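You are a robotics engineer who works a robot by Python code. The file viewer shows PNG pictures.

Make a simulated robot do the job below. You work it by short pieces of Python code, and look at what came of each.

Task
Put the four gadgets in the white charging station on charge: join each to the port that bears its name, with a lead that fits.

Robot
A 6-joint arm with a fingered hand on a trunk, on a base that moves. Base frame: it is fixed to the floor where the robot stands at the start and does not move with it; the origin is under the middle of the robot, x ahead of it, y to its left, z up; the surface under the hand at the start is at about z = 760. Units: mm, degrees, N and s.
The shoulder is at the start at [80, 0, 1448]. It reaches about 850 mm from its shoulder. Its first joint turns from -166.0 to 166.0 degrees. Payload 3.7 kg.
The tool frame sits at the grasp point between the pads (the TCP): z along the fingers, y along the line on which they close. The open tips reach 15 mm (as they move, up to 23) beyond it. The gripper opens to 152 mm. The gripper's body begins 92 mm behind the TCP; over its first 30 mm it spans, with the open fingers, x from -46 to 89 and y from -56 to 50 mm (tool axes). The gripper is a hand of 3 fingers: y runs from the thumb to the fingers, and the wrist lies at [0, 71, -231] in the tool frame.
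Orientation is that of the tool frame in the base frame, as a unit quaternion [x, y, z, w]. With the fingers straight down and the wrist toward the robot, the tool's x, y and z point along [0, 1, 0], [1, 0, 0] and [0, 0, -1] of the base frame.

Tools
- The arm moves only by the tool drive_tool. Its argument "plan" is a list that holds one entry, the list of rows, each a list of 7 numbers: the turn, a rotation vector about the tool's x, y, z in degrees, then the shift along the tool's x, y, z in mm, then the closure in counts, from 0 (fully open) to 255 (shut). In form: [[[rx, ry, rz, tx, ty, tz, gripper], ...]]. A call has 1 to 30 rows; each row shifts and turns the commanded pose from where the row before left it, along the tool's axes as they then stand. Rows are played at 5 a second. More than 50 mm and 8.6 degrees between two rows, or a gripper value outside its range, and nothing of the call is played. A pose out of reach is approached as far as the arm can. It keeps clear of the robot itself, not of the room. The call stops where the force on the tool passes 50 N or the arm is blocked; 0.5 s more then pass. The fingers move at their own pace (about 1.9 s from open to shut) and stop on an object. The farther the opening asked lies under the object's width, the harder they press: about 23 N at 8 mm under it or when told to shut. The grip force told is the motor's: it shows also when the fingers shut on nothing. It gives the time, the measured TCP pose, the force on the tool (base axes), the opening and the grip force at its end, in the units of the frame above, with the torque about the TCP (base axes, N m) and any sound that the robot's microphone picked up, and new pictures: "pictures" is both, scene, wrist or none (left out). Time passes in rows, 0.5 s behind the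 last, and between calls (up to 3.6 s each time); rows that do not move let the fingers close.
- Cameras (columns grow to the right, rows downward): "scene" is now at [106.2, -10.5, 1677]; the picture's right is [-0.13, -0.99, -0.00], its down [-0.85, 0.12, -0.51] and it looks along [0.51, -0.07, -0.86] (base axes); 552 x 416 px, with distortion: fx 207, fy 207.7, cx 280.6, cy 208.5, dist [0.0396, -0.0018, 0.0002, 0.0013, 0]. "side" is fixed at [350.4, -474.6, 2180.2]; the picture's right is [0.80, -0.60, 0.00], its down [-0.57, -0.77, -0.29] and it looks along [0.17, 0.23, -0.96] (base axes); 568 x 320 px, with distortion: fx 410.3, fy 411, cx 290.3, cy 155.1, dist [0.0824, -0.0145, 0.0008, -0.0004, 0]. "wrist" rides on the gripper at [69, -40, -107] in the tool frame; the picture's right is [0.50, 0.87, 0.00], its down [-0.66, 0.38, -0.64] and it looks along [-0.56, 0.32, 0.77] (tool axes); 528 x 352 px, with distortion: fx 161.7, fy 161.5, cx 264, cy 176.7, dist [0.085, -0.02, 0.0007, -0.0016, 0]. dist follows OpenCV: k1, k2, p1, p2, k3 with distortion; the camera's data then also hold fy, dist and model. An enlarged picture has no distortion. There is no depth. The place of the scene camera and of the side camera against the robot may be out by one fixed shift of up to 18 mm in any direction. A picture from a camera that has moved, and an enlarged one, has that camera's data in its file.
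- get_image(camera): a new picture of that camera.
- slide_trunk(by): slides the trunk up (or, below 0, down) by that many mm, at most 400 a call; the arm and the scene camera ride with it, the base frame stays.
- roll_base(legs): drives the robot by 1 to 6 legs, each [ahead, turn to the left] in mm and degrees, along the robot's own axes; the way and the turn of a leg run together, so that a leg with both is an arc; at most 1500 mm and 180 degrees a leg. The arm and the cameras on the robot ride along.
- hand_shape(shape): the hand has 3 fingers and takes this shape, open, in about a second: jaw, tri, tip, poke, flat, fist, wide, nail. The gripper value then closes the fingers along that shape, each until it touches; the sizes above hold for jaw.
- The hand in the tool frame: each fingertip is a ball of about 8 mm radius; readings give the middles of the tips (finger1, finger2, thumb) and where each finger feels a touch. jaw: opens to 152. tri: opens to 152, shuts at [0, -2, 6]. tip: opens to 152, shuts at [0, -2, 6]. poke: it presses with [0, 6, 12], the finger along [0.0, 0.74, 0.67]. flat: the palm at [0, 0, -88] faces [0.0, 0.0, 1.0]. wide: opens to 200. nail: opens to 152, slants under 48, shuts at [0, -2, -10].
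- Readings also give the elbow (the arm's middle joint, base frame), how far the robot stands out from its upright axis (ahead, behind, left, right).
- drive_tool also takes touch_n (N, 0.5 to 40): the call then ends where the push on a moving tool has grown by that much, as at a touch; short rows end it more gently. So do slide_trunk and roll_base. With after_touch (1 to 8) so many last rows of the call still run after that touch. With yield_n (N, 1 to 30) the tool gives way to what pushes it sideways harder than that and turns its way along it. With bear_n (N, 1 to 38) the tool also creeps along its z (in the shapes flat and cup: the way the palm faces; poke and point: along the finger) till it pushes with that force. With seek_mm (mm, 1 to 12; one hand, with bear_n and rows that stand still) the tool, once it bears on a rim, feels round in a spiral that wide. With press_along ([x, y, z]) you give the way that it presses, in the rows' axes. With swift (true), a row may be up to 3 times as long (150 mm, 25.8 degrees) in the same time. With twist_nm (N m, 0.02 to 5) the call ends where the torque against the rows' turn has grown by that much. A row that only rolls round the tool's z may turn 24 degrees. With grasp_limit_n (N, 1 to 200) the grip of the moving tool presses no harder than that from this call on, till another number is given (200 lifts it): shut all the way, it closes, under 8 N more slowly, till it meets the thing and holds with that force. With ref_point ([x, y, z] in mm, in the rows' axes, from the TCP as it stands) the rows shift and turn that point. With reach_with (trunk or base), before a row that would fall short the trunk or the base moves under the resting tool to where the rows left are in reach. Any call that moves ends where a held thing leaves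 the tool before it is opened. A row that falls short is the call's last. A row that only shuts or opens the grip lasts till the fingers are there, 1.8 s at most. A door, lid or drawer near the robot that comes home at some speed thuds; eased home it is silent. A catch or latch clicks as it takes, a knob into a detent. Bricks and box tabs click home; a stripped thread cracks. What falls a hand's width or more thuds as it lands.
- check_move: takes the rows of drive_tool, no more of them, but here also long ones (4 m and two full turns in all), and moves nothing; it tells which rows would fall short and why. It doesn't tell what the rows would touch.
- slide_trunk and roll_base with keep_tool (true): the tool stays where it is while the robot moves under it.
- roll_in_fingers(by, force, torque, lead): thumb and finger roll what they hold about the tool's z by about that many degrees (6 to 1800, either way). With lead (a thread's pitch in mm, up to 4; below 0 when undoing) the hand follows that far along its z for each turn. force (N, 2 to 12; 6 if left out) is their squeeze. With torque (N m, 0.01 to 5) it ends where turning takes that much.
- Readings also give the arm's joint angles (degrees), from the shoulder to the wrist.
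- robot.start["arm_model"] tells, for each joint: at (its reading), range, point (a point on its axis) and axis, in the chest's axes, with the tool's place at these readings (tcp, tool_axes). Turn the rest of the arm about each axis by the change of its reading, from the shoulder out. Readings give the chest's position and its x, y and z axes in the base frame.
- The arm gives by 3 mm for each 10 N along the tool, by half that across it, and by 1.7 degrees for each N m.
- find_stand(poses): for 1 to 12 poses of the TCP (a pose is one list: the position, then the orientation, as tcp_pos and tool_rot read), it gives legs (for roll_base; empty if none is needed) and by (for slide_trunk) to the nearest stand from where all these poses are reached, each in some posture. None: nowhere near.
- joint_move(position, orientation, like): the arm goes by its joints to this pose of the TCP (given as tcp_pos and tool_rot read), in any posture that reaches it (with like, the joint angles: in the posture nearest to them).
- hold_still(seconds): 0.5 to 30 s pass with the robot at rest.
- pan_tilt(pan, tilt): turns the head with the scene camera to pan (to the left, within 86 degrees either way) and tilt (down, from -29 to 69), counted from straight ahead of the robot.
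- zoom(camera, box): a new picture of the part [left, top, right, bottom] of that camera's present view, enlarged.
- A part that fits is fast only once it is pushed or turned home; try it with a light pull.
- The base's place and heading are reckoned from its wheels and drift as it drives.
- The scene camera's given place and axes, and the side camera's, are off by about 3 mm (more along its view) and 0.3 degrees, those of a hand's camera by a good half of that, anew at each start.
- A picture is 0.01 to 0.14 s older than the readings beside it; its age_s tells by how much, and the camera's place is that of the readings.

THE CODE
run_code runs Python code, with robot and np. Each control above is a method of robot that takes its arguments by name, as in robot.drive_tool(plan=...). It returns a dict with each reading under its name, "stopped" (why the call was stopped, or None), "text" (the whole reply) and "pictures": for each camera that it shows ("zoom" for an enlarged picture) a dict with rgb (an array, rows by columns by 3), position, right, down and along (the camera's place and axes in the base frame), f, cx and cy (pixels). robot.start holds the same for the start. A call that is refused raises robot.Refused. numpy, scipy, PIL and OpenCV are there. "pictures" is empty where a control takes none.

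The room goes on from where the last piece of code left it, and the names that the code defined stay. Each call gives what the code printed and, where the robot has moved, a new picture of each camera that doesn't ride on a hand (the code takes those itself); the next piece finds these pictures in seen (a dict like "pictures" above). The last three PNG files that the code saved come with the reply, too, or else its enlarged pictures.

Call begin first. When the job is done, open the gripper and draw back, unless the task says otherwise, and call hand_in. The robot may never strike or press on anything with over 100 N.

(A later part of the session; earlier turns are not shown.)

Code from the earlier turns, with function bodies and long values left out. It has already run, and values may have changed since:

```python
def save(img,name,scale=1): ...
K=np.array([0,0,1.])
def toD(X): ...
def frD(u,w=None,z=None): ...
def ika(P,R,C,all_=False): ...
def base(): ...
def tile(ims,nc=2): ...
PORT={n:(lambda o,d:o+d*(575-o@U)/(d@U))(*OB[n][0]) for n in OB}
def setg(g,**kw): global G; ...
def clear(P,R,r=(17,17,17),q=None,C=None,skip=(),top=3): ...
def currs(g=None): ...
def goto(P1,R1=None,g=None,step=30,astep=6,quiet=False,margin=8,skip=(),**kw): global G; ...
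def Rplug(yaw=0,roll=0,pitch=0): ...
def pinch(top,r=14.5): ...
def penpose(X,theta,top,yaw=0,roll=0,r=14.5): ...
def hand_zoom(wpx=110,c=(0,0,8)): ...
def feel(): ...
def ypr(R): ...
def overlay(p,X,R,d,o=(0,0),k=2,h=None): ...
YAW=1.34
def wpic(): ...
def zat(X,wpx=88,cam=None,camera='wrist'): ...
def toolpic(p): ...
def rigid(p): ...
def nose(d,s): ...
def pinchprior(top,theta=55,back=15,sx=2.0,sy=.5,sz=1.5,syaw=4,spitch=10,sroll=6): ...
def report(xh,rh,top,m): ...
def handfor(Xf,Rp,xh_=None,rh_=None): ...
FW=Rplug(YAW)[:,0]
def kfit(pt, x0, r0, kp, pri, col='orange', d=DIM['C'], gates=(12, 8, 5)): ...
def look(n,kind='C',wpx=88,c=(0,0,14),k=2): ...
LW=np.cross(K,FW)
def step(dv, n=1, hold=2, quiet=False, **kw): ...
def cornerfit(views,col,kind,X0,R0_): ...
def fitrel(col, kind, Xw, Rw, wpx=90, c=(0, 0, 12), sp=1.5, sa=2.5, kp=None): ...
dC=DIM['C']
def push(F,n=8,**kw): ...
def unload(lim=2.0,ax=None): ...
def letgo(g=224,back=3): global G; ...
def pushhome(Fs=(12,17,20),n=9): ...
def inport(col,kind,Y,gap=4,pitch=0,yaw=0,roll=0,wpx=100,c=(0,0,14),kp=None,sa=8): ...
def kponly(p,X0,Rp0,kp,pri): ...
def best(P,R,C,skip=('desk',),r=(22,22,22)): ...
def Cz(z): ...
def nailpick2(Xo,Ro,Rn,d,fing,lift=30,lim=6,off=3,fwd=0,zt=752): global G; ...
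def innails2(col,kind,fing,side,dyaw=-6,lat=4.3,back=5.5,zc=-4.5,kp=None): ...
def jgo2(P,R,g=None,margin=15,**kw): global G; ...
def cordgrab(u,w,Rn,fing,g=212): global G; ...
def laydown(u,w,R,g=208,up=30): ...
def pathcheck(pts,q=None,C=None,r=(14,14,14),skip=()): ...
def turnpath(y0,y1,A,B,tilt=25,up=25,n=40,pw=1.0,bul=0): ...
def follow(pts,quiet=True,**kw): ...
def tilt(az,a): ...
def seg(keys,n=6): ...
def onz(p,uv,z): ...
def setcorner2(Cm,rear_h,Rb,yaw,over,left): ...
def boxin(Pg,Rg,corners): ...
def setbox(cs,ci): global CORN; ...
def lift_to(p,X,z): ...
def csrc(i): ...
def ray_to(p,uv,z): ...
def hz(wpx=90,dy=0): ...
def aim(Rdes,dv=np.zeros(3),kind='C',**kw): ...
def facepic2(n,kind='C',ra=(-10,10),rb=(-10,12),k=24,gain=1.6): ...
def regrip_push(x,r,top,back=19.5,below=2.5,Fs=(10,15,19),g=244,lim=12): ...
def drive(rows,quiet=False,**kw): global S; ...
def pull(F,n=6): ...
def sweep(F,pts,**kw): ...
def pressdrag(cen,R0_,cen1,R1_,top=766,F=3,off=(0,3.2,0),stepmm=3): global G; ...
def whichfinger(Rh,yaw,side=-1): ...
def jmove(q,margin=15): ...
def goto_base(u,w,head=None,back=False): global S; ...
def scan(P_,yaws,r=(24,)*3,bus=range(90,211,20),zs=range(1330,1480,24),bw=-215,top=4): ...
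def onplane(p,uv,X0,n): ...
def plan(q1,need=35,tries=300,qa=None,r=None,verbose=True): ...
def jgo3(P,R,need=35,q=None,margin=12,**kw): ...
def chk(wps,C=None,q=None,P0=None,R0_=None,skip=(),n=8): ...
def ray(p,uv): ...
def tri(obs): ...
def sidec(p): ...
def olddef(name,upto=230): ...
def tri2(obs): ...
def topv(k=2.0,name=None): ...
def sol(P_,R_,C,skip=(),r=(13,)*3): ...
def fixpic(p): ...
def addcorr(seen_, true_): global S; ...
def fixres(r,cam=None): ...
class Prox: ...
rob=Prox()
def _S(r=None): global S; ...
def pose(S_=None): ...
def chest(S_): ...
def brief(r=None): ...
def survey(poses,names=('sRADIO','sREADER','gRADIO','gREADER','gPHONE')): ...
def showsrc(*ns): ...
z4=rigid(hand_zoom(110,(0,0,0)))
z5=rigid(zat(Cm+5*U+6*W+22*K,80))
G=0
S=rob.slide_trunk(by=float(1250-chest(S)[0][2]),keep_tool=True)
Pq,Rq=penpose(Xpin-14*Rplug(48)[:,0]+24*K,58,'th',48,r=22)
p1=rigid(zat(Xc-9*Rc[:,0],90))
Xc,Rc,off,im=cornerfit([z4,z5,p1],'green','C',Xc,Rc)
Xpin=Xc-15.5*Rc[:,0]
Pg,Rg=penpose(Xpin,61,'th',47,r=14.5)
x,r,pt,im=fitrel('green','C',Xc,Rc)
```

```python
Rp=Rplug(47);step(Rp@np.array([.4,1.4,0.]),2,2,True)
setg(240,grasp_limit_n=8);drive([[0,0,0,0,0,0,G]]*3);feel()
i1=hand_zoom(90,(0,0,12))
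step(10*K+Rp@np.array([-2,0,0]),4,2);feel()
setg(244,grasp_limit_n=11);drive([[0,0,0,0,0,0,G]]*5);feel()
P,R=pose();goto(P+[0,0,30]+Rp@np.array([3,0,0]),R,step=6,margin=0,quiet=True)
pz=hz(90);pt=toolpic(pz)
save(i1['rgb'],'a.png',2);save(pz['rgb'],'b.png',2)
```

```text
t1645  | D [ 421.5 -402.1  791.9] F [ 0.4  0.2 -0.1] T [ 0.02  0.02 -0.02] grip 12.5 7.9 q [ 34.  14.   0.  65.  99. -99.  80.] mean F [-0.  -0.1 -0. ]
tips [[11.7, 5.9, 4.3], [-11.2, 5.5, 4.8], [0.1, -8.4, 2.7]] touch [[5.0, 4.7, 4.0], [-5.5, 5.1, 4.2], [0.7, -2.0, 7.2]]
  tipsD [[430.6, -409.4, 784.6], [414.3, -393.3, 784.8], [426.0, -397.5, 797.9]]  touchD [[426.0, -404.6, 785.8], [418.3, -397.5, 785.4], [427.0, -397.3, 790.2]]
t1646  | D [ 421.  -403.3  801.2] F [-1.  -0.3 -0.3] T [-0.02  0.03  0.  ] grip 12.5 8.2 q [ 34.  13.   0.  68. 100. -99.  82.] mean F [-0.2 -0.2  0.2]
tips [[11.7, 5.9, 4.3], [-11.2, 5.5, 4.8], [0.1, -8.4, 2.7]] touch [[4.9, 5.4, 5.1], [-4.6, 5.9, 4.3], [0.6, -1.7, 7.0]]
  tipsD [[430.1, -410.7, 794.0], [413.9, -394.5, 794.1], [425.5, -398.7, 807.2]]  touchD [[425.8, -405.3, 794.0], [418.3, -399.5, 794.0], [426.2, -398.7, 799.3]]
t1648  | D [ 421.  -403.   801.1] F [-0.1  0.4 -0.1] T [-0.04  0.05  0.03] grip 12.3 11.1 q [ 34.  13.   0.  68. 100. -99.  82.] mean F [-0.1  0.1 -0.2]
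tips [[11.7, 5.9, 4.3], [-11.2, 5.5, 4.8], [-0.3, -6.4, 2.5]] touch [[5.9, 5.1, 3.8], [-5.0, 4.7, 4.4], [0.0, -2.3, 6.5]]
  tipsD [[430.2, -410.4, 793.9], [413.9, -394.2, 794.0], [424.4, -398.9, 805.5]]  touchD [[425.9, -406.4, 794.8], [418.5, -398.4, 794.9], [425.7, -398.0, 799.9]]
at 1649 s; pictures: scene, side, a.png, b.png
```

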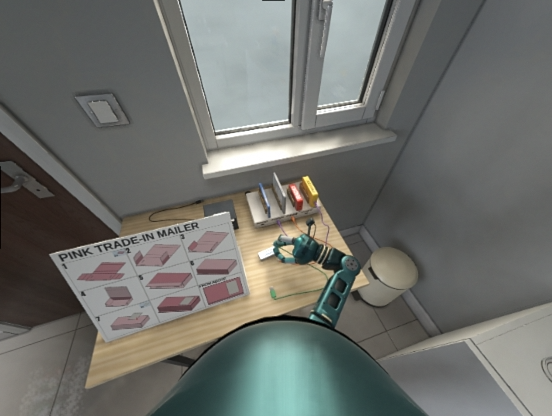

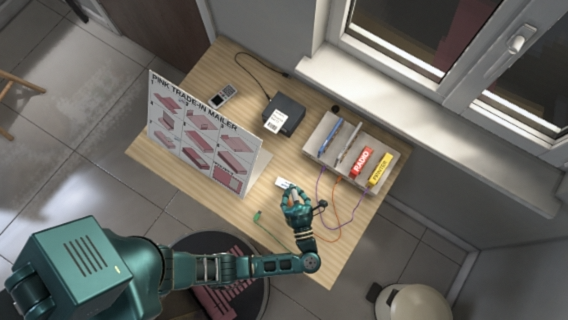

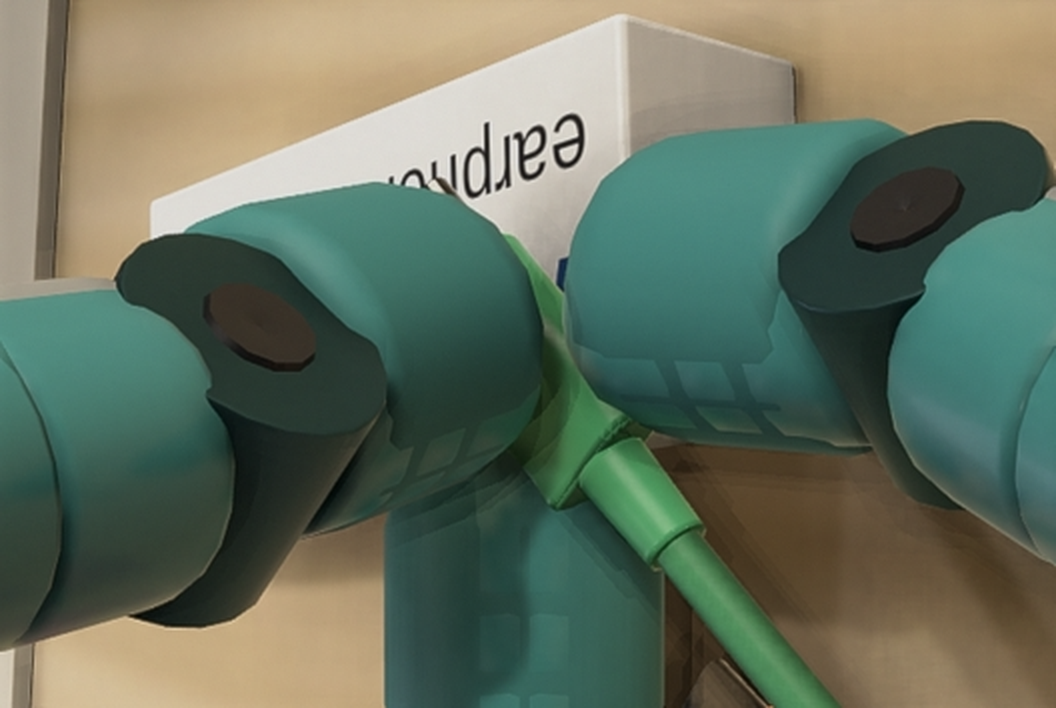

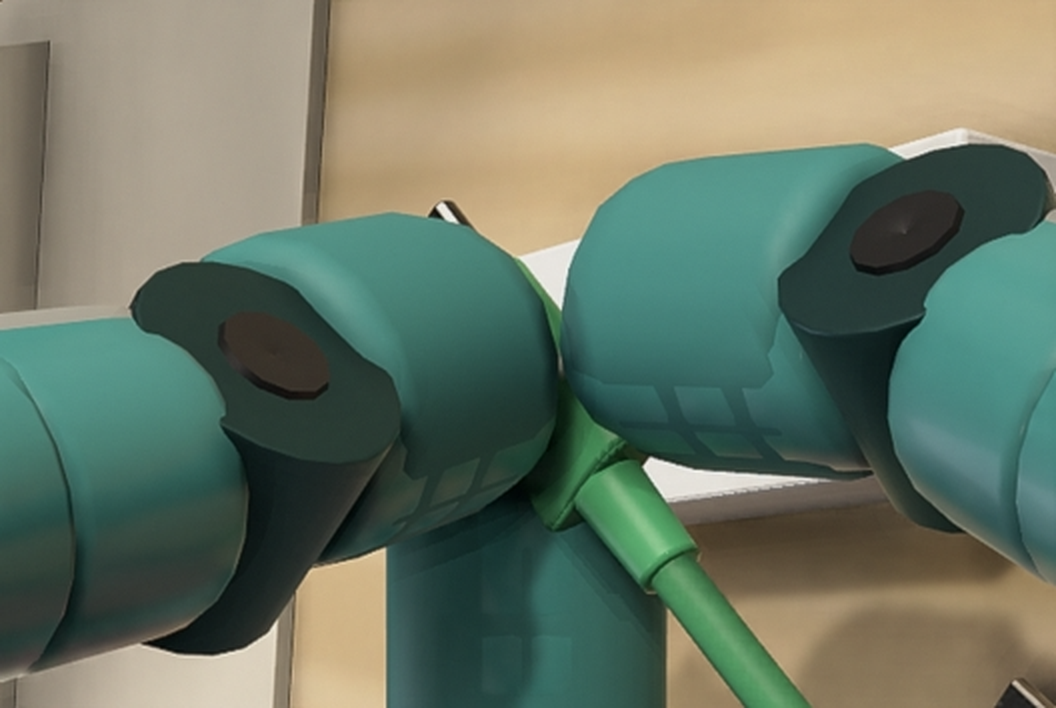

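```python
x0,r0,pri,m=pinchprior('th',53,15.5,syaw=4)
xh,rh=kfit(pt,x0,r0,[(nose(dC,-1),np.array([443,204])/2),((-27.6,0,0),np.array([674,571])/2)],pri,'green')
report(xh,rh,'th',m);print(xh);save(overlay(pt,xh,rh,dC),'a.png')
Yp=PORT['gREADER']
for roll in (-90,90):
  for back in (30,7,0):
    P1,R1=handfor(Yp-back*FW,Rplug(YAW,roll));print(roll,back,[(q.round(),round(m_)) for q,m_ in ika(P1,R1,chest(S))][:2],clear(P1,R1,currs())[:3])
RV=Rplug(YAW,-90)
wps=[handfor(frD(450,-440,850),Rplug(25,-10)),handfor(Yp-75*FW+4*K,Rplug(YAW,-40)),handfor(Yp-55*FW+2*K,RV),handfor(Yp-22*FW,RV)]
chk(wps)
```

```text
in hand: theta 57.0 yaw 1.5 roll -5.0 pinch in plug frame [-14.22  -0.72  -3.75] top tip [-9.28 -0.28  7.75]
[-0.15 -4.96 14.51]
-90 30 [(array([  7.,  -0.,   0.,  87., 100., -33.,  -6.]), 60)] [(22.8, 'reader', 'th'), (35.7, 'phone', 'th'), (38.7, 'ear', 'palm')]
-90 7 [(array([  6.,   3.,   0.,  82., 101., -31.,  -7.]), 63)] [(-0.1, 'reader', 'th'), (13.3, 'phone', 'th'), (37.8, 'p1', 'f2')]
-90 0 [(array([  5.,   4.,   0.,  81., 102., -31.,  -8.]), 62), (array([  5.,   4.,   0.,  81., -78.,  31., 172.]), 0)] [(-6.5, 'reader', 'th'), (6.5, 'phone', 'th'), (33.5, 'p1', 'f2')]
90 30 [(array([ 27.,  15.,   0.,  67., -83.,  39.,  -6.]), 16)] [(-2.3, 'desk', 'cam'), (22.8, 'reader', 'th'), (34.6, 'radio', 'th')]
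90 7 [(array([ 25.,  18.,   0.,  62., 100., -37., 171.]), 1), (array([ 25.,  18.,   0.,  62., -80.,  37.,  -9.]), 18)] [(-2.3, 'desk', 'cam'), (0.8, 'reader', 'th'), (12.0, 'radio', 'th')]
90 0 [(array([ 24.,  19.,   0.,  60., 101., -36., 170.]), 2), (array([ 24.,  19.,   0.,  60., -79.,  36., -10.]), 19)] [(-3.4, 'reader', 'th'), (-2.3, 'desk', 'cam'), (5.3, 'radio', 'th')]
[ 436. -446.  854.] [ 34   2   0  98  95 -74  93] m 20 jump 3 (39.3, 'ear', 'f2')
[ 480. -474.  864.] [ 16  -6   0 105  89 -37  61] m 41 jump 6 (63.7, 'ear', 'f2')
[ 500. -472.  859.] [ 10  -4   0  91  98 -35  -4] m 43 jump 8 (45.4, 'ear', 'palm')
[ 533. -472.  857.] [  7   1   0  85 100 -32  -6] m 57 jump 1 (14.8, 'reader', 'th')
at 1649 s; pictures: a.png
```

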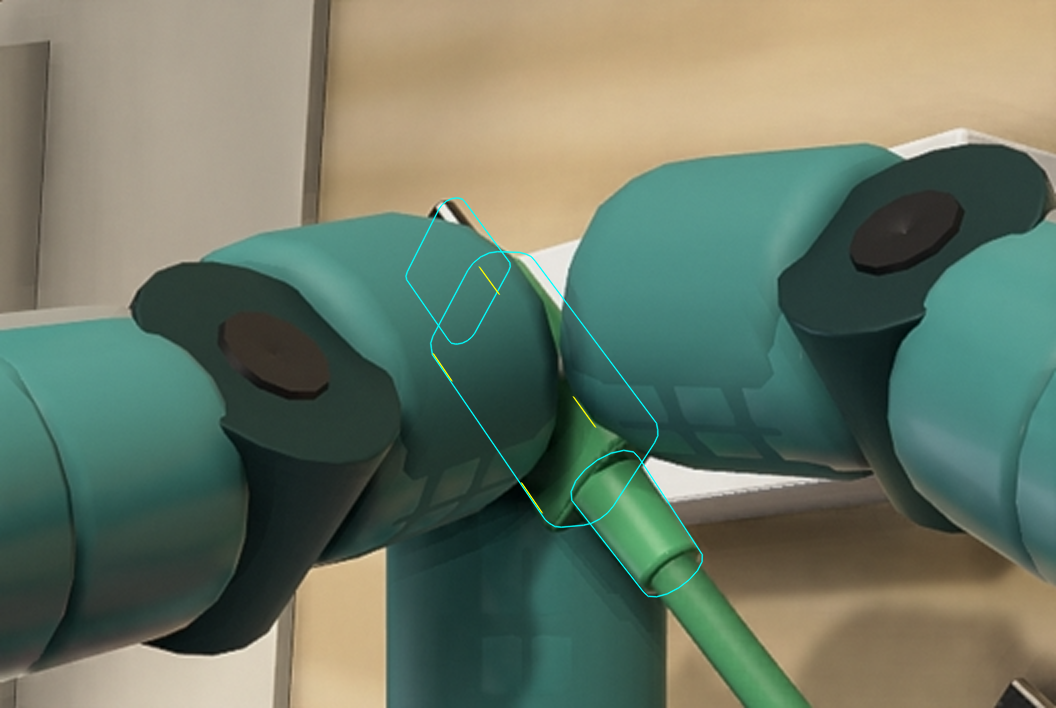

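```python
for i,(P1,R1) in enumerate(wps):
    goto(P1,R1,step=10 if i<3 else 6,astep=4.5,quiet=i<3,margin=2,**({'touch_n':3} if i==3 else {}))
pz=hz(90);pt=toolpic(pz);save(pz['rgb'],'b.png',2);feel();save(wpic()['rgb'],'c.png',2)
topv(2,'a.png')
```

```text
t1658  | D [ 532.4 -472.6  856.7] F [ 0.2 -0.1 -0.2] T [ 0.01 -0.   -0.01] grip 12.5 10.8 q [  7.   0.   0.  86. 100. -33.  -6.] 
tips [[10.2, 6.0, 5.0], [-9.9, 6.3, 4.8], [-0.3, -6.4, 2.5]] touch [[4.4, 4.8, 4.3], [-5.3, 4.8, 3.9], [0.2, -1.1, 6.6]]
  tipsD [[533.4, -481.2, 866.2], [533.4, -479.6, 846.2], [537.9, -468.4, 856.9]]  touchD [[533.5, -479.3, 860.5], [533.4, -478.2, 850.9], [538.6, -475.1, 856.8]]
at 1658 s; pictures: scene, side, b.png, c.png, a.png
```

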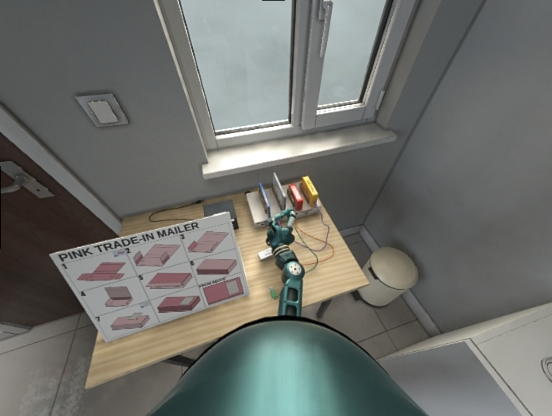

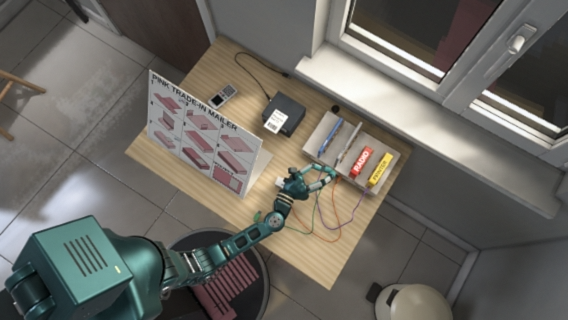

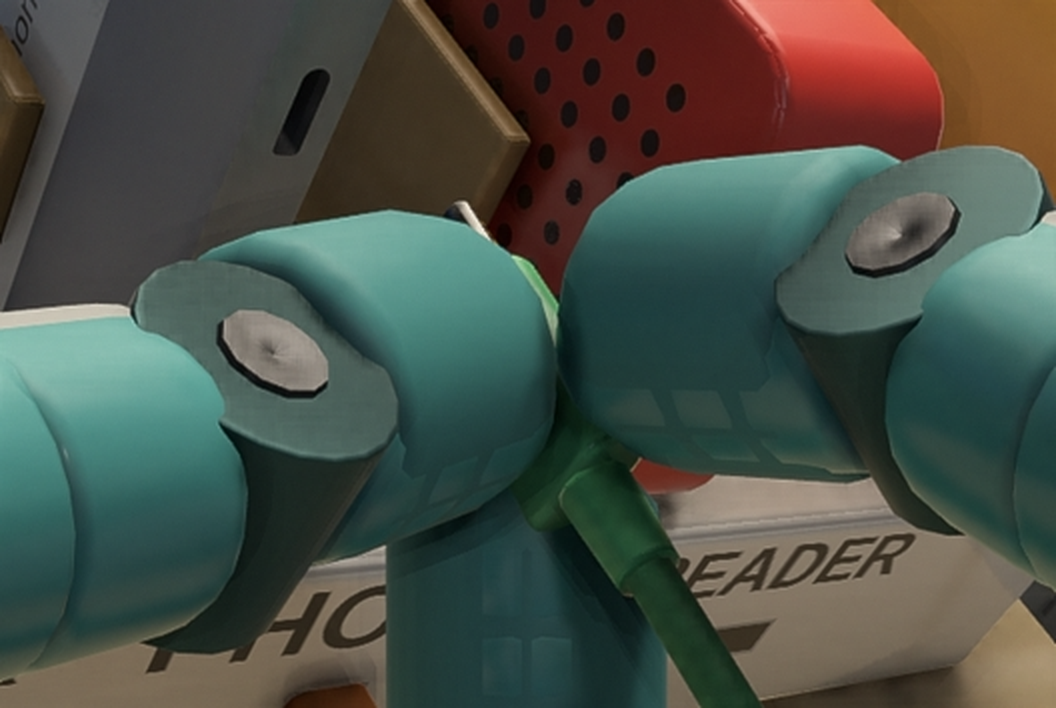

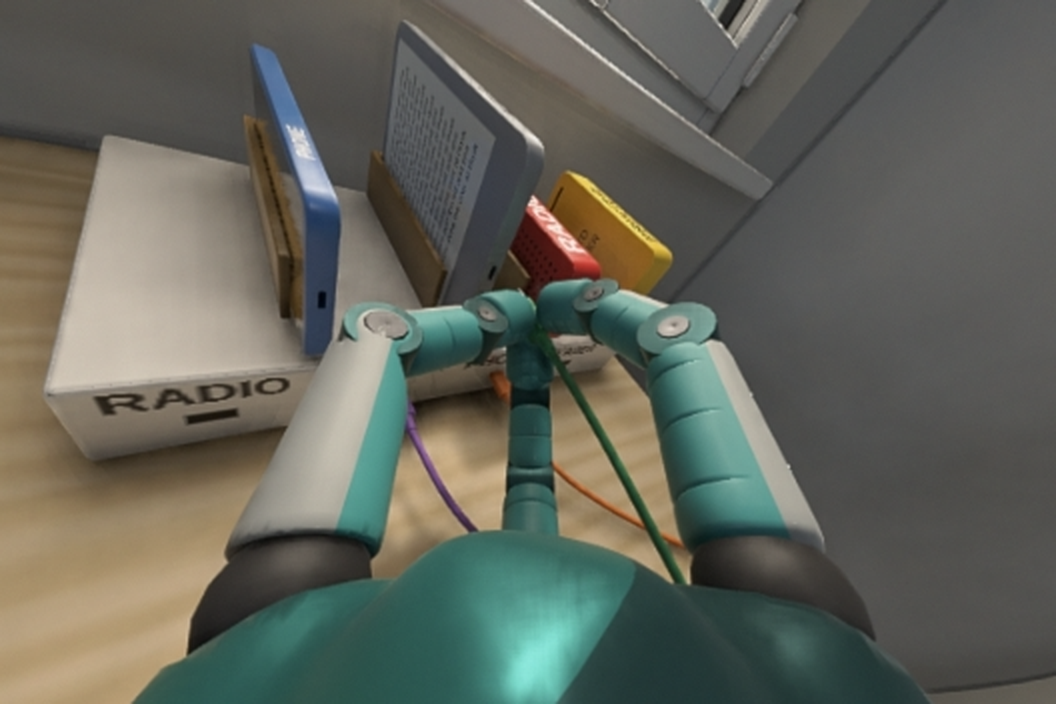

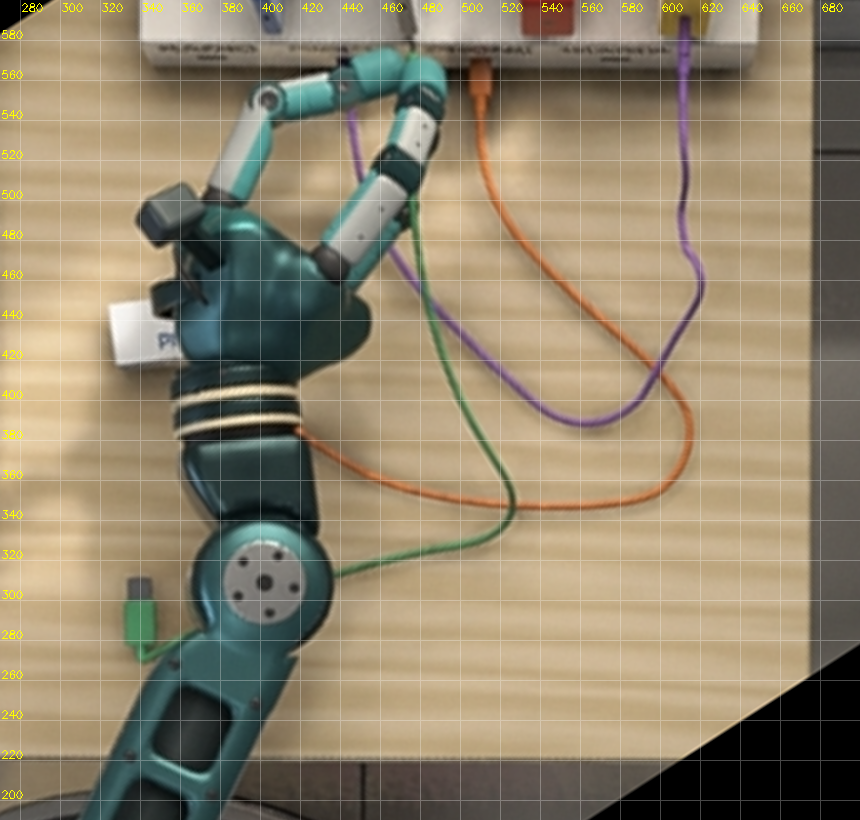

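```python
x0,r0,pri,m=pinchprior('th',57,14.5,syaw=6)
xh,rh=kfit(pt,xh,rh,[(nose(dC,-1),np.array([459,206])/2),((-27.6,0,0),np.array([650,575])/2)],pri,'green')
report(xh,rh,'th',m);save(overlay(pt,xh,rh,dC),'a.png')
p,Y,im=look('gREADER')
pz_,im2=facepic2('gREADER');save(im2,'b.png')
```

```text
in hand: theta 62.1 yaw 0.4 roll -4.1 pinch in plug frame [-14.49  -0.56  -3.8 ] top tip [-10.75  -1.02   8.41]
port score 0.83 [ 570.1 -471.3  856.1] port - nose tip (f,l,n) [15.2  6.3  0.2] plug ypr [ -3.6   0.4 -89. ]
nose tip to face (model) 15.1
at 1658 s; pictures: a.png, b.png
```

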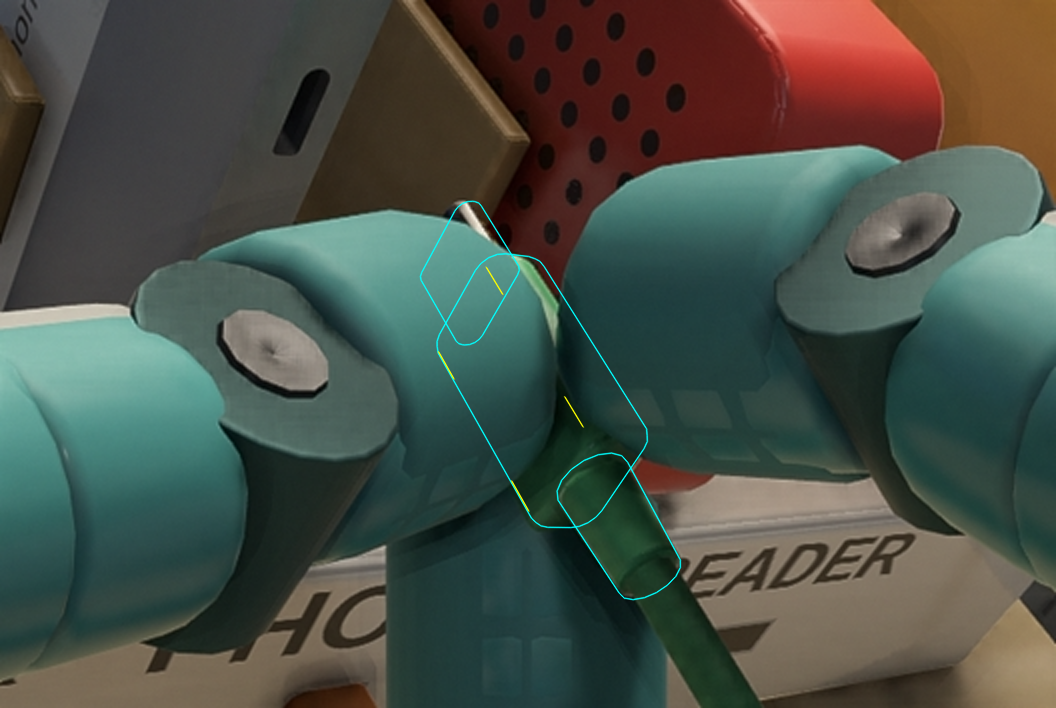

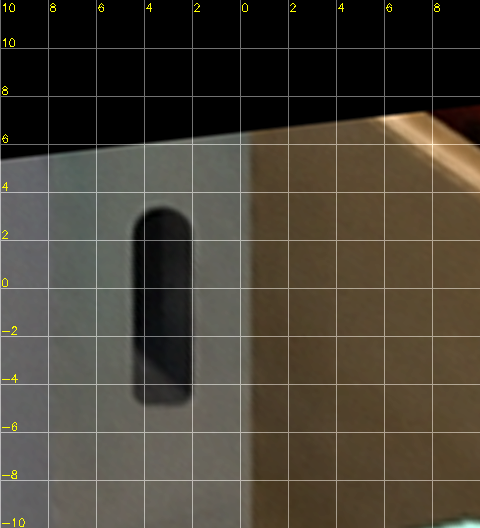

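```python
aim(RV,5.0*LW+9*FW-0.3*K,touch_n=3)
p,Y,im=look('gREADER');save(im,'a.png')
pz_,im2=facepic2('gREADER');save(im2,'b.png');feel()
```

```text
port score 0.47 [ 570.1 -471.7  857.2] port - nose tip (f,l,n) [6.4 3.1 2.1] plug ypr [  0.8   0.2 -90.6]
nose tip to face (model) 6.4
tips [[10.2, 6.0, 5.0], [-9.9, 6.3, 4.8], [-0.3, -6.4, 2.5]] touch [[4.7, 5.3, 3.8], [-4.3, 4.9, 3.7], [0.5, -1.3, 5.9]]
  tipsD [[542.4, -479.5, 865.6], [542.2, -478.4, 845.5], [545.9, -466.7, 855.9]]  touchD [[541.7, -478.0, 860.2], [541.8, -477.0, 851.2], [546.6, -472.8, 856.4]]
at 1660 s; pictures: scene, side, a.png, b.png
```

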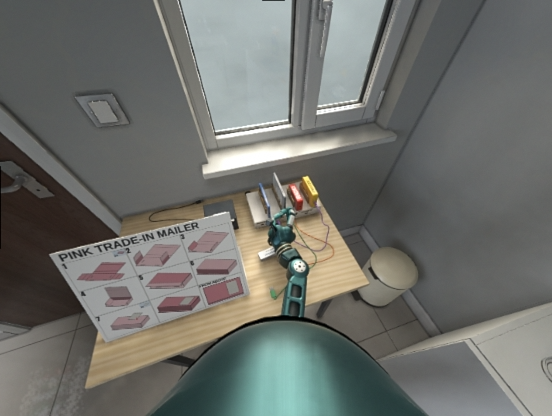

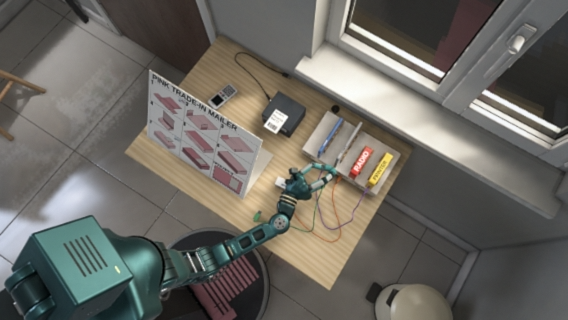

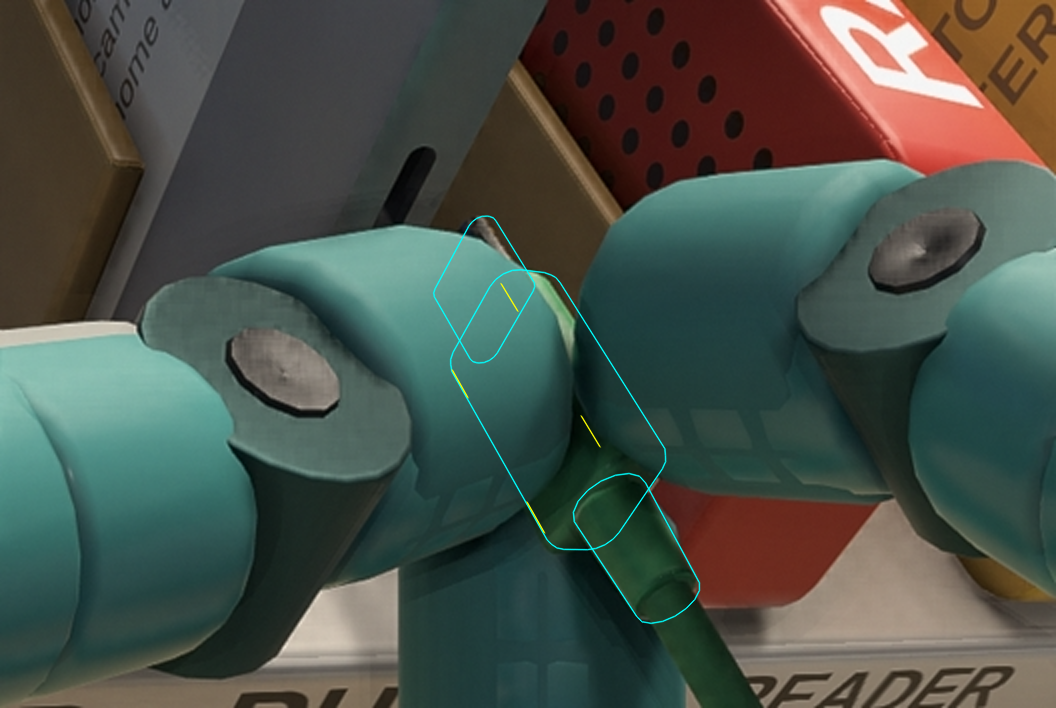

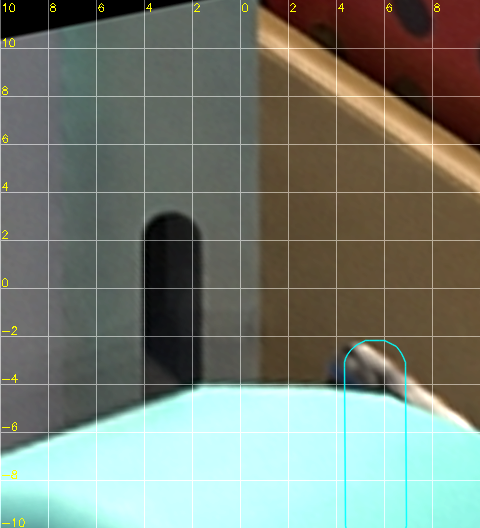

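```python
step(2.2*LW+3.5*FW+0.3*K,2,2,True,touch_n=2)
pz_,ia=facepic2('gREADER')
step(7*FW,14,0,touch_n=2)
pz_,ib=facepic2('gREADER');save(tile([ia,ib]),'b.png');save(pz_['rgb'],'a.png',2);feel()
```

```text
nose tip to face (model) 2.4
t1664 STOP: stopped in row 13: the force on the tool changed by as much as was ask | D [ 546.9 -468.6  856.5] F [-0.4 -0.4 -0.4] T [-0.03 -0.02 -0.04] grip 12.6 11.3 q [  8.   3.   0.  82.  98. -39.  -6.] 
nose tip to face (model) 0.1
tips [[10.2, 6.0, 5.0], [-9.9, 6.3, 4.8], [-0.3, -6.4, 2.5]] touch [[5.5, 4.6, 4.8], [-4.5, 4.8, 4.4], [-0.5, -1.0, 4.7]]
  tipsD [[548.5, -476.9, 866.2], [548.4, -475.7, 846.1], [552.0, -464.0, 856.5]]  touchD [[549.0, -475.2, 861.6], [548.7, -474.6, 851.6], [551.5, -469.8, 856.0]]
at 1664 s; pictures: scene, side, b.png, a.png
```

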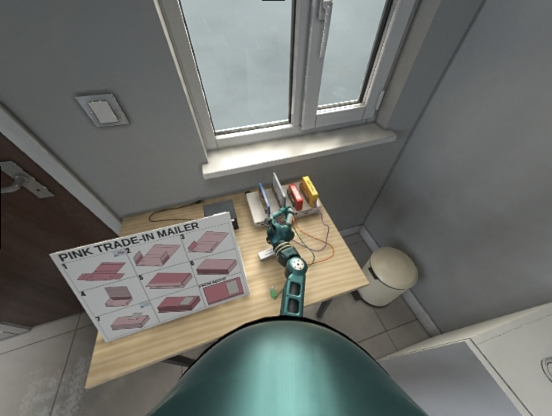

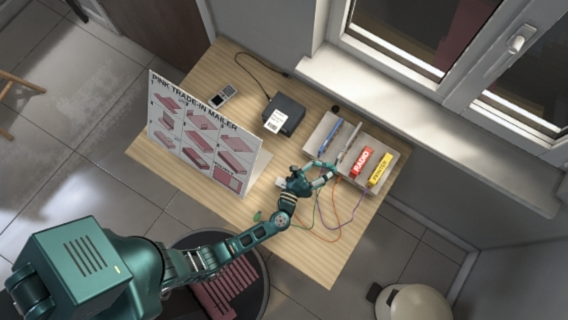

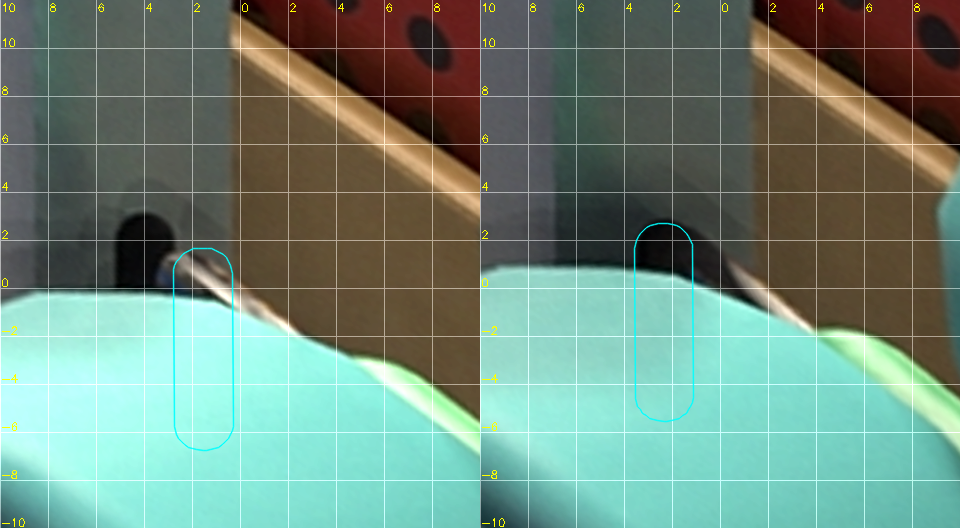

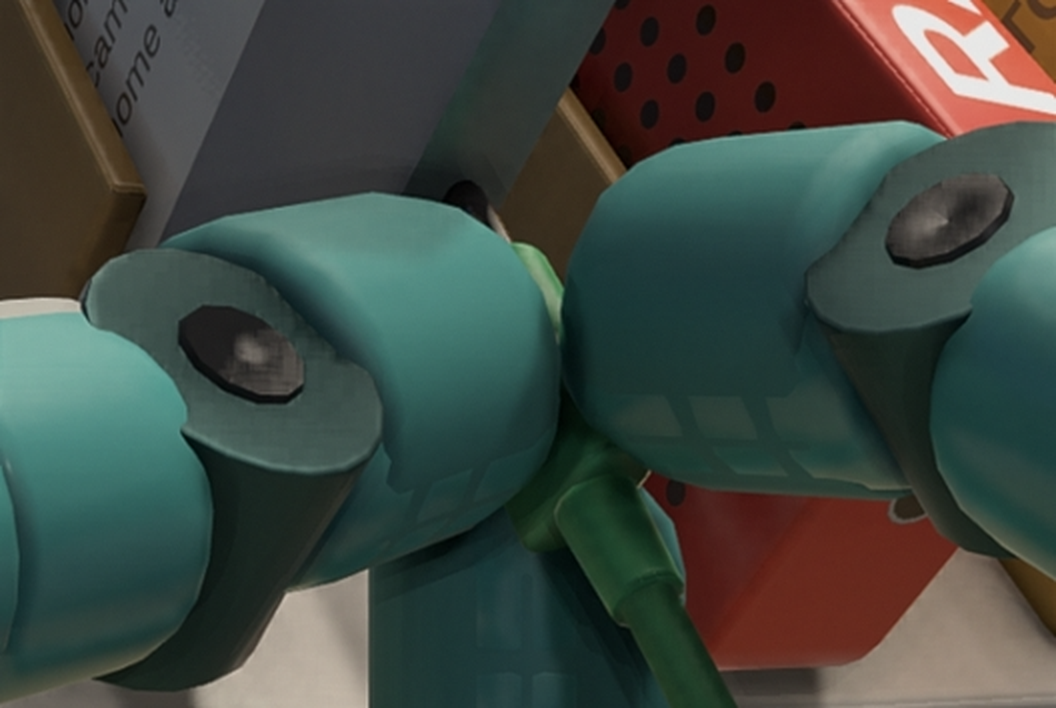

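```python
push(5,6);pz_,ia=facepic2('gREADER')
push(9,7);pz_,ib=facepic2('gREADER');save(tile([ia,ib]),'b.png');save(pz_['rgb'],'a.png',2);feel()
```

```text
push 5 moved [ 1.9  1.5 -0.6] u 548.8 F [-4.1 -1.1  0.1] T [ 0.01 -0.01  0.  ]   
nose tip to face (model) -1.8
push 9 moved [ 2.5 -0.  -0.8] u 551.2 F [-7.3 -0.8  0.2] T [ 0.   -0.04 -0.04]   
nose tip to face (model) -4.2
tips [[10.3, 6.0, 4.4], [-9.9, 6.3, 4.8], [-0.2, -7.3, 1.2]] touch [[5.1, 3.7, 3.6], [-4.7, 5.2, 4.3], [0.0, -1.7, 6.2]]
  tipsD [[552.4, -475.0, 864.9], [552.7, -474.2, 844.7], [555.6, -461.1, 855.3]]  touchD [[552.7, -472.3, 859.9], [552.8, -473.3, 850.0], [557.5, -468.3, 855.1]]
at 1668 s; pictures: scene, side, b.png, a.png
```

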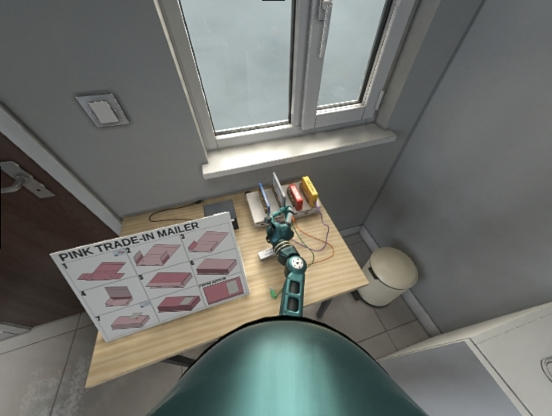

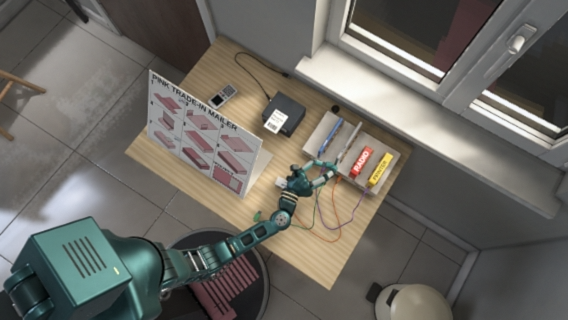

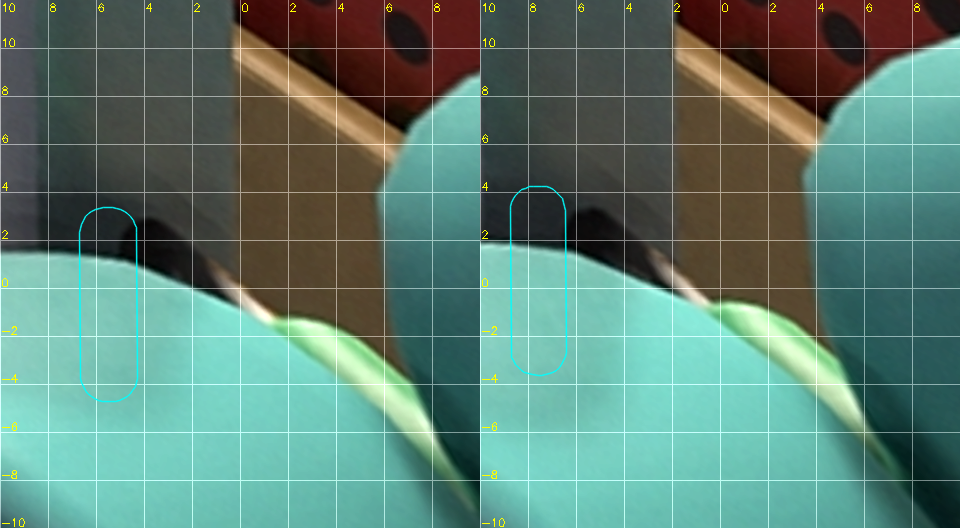

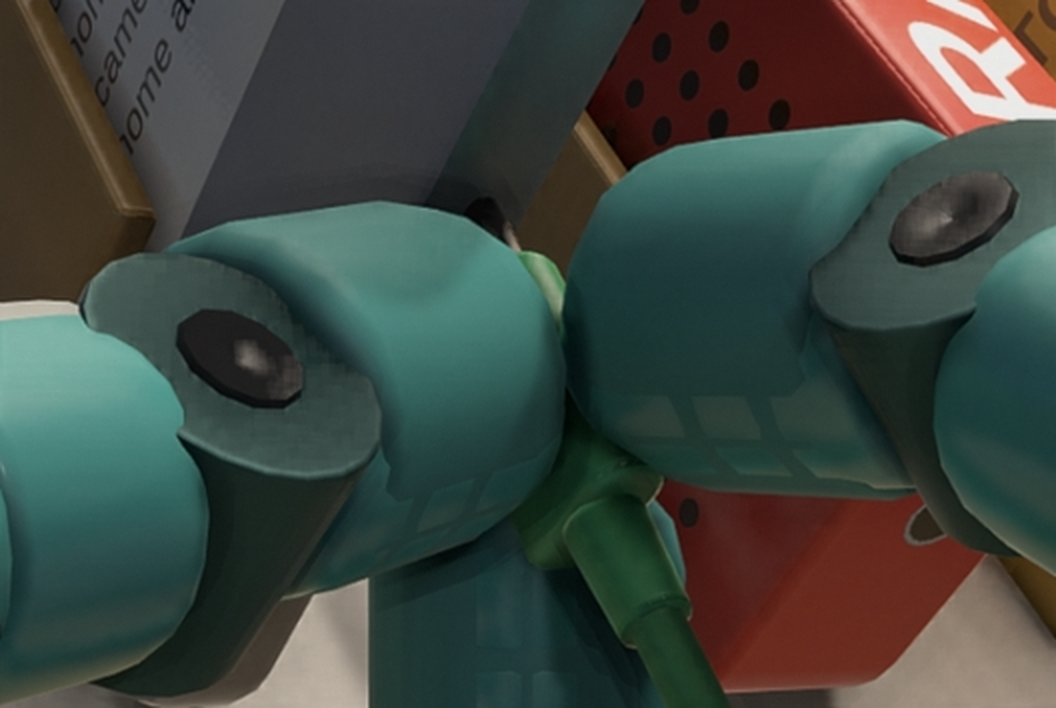

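```python
sr0=zat(PORT['gREADER']+20*FW,70,camera='side')['rgb']
G=250
sweep(12,[(-.3,0),(-.6,0),(-.6,.6),(-.6,.6),(-.6,0),(-.6,-.6),(-.6,-.6),(-.6,0),(0,0),(-.6,0),(-1.2,0),(-1.2,0),(-.8,0)],grasp_limit_n=13);feel()
pz_,ic=facepic2('gREADER');save(tile([ib,ic]),'b.png');save(pz_['rgb'],'a.png',2)
```

```text
t1671  | D [ 551.7 -467.2  855.4] F [-11.9   0.    1.7] T [-0.03  0.01 -0.05] grip 13.9 12.8 q [  8.   4.   0.  80.  99. -38.  -7.] mean F [-11.8  -0.6   0.9]
moved [ 0.5 -0.2  0.3]
tips [[10.3, 6.0, 4.4], [-10.3, 5.9, 4.0], [0.4, -6.5, 2.3]] touch [[5.5, 4.6, 3.8], [-5.2, 3.6, 2.9], [0.7, -0.3, 3.8]]
  tipsD [[552.8, -475.2, 865.2], [552.7, -473.6, 844.7], [556.7, -462.5, 856.2]]  touchD [[552.9, -473.4, 860.5], [552.7, -471.4, 849.9], [555.2, -468.7, 856.0]]
nose tip to face (model) -4.7
at 1671 s; pictures: scene, side, b.png, a.png
```

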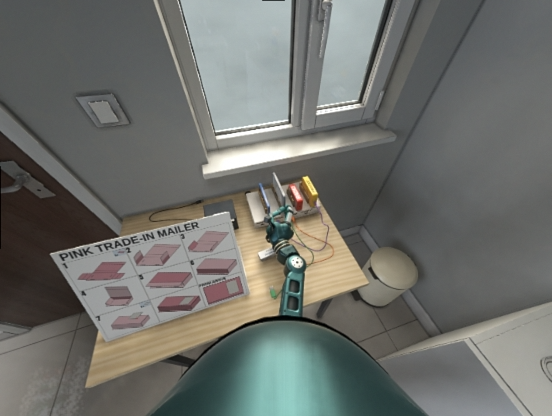

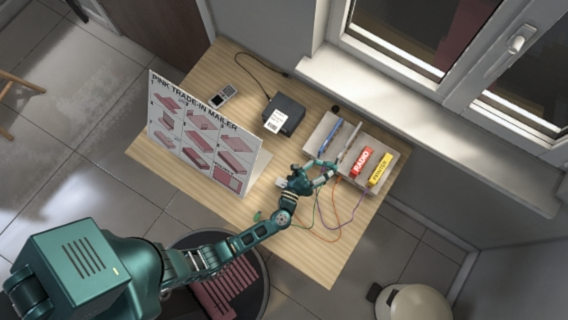

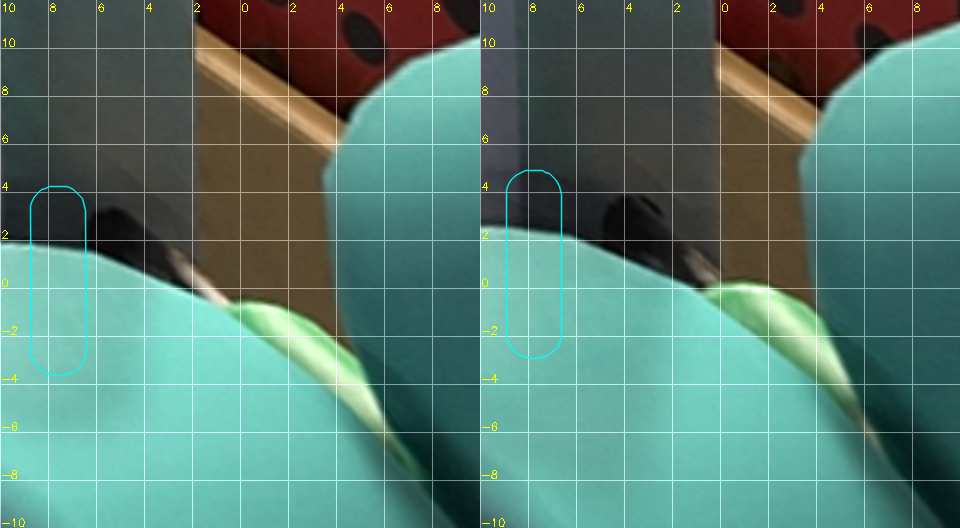

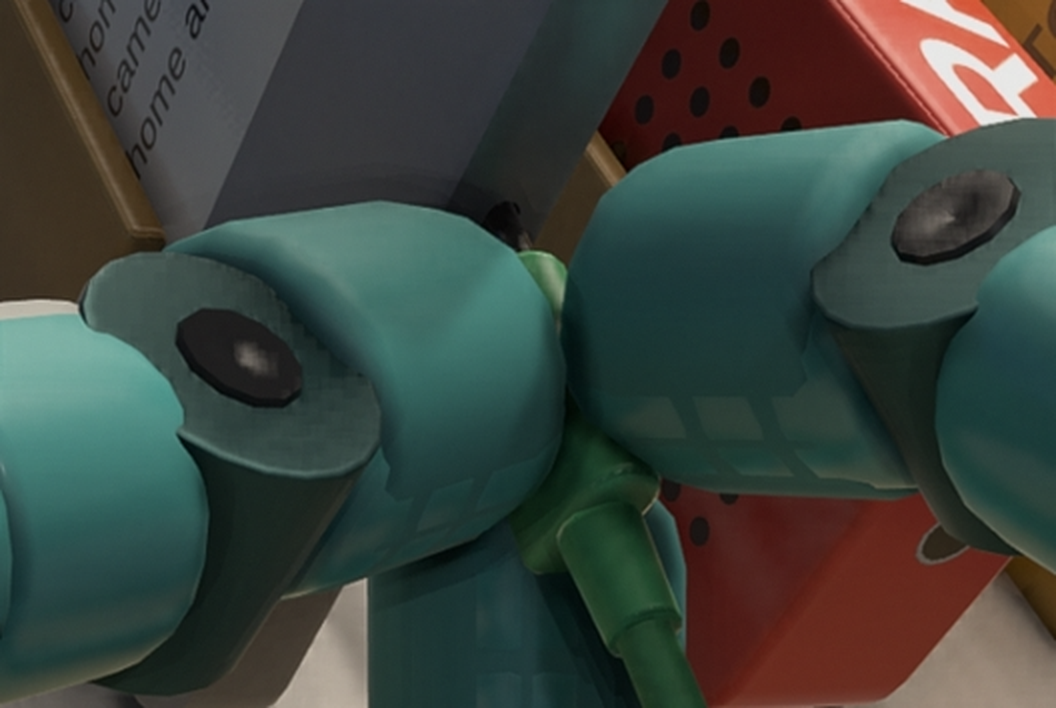

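```python
pt=toolpic(pz_)
x0,r0,pri,m=pinchprior('th',66,13.0,syaw=6)
x2,r2_=kfit(pt,xh,rh,[((-27.6,0,0),np.array([646,632])/2)],pri,'green')
report(x2,r2_,'th',m);save(overlay(pt,x2,r2_,dC),'a.png')
P,R=pose();print(ypr(R@r2_),toD(P+R@x2),toD(P+R@(x2+7*r2_[:,0])))
sr1=zat(PORT['gREADER']+20*FW,70,camera='side')['rgb'];save(tile([sr0,sr1]),'b.png')
```

```text
in hand: theta 77.6 yaw -5.3 roll -1.7 pinch in plug frame [-12.51  -0.13  -1.02] top tip [-11.67  -0.49  11.55]
[-15.02   4.76 -86.36] [ 565.06 -476.67  855.92] [ 571.79 -478.48  856.5 ]
at 1671 s; pictures: a.png, b.png
```

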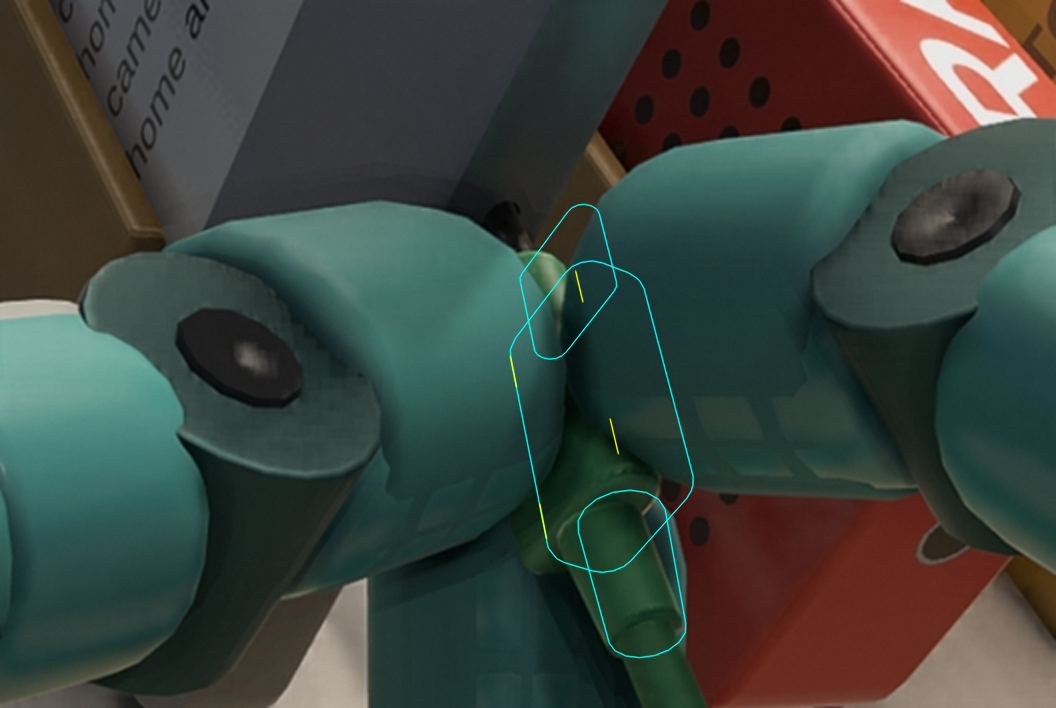

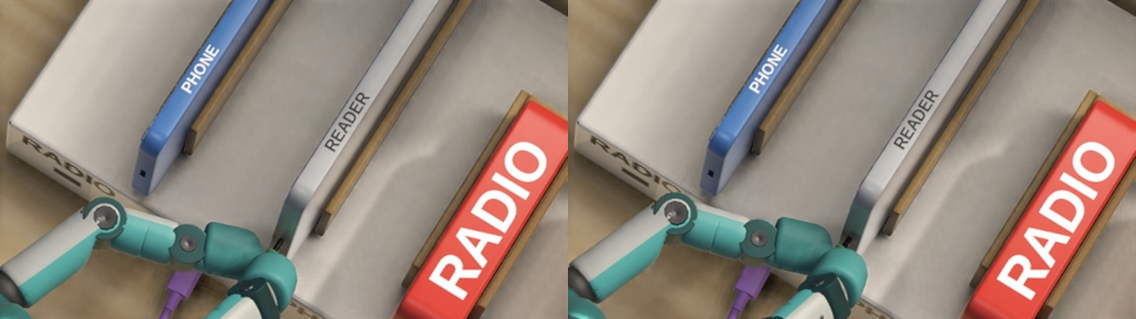

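```python
sweep(15,[(-.4,0),(-.8,0),(-1.2,0),(-1.6,-.3),(-1.6,-.6),(-1.6,-.6),(-1.6,0),(-1.6,0)]);feel()
pz_,id_=facepic2('gREADER');save(tile([ic,id_]),'b.png');save(pz_['rgb'],'a.png',2)
```

```text
t1674  | D [ 553.3 -468.9  854.9] F [-14.9  -0.1   1.6] T [ 0.   -0.08 -0.08] grip 13.9 13.2 q [  8.   5.   0.  80.  99. -38.  -7.] mean F [-14.7  -0.3   1. ]
moved [ 1.6 -1.7 -0.5]
tips [[10.3, 6.0, 4.4], [-10.3, 5.9, 4.0], [-0.4, -7.1, 0.8]] touch [[5.6, 3.8, 3.5], [-5.0, 3.9, 3.1], [-0.9, -1.4, 4.7]]
  tipsD [[554.4, -476.9, 864.7], [554.3, -475.3, 844.2], [557.3, -462.9, 854.9]]  touchD [[554.6, -474.2, 860.2], [554.4, -473.5, 849.6], [558.1, -469.7, 854.0]]
nose tip to face (model) -6.3
at 1674 s; pictures: scene, side, b.png, a.png
```

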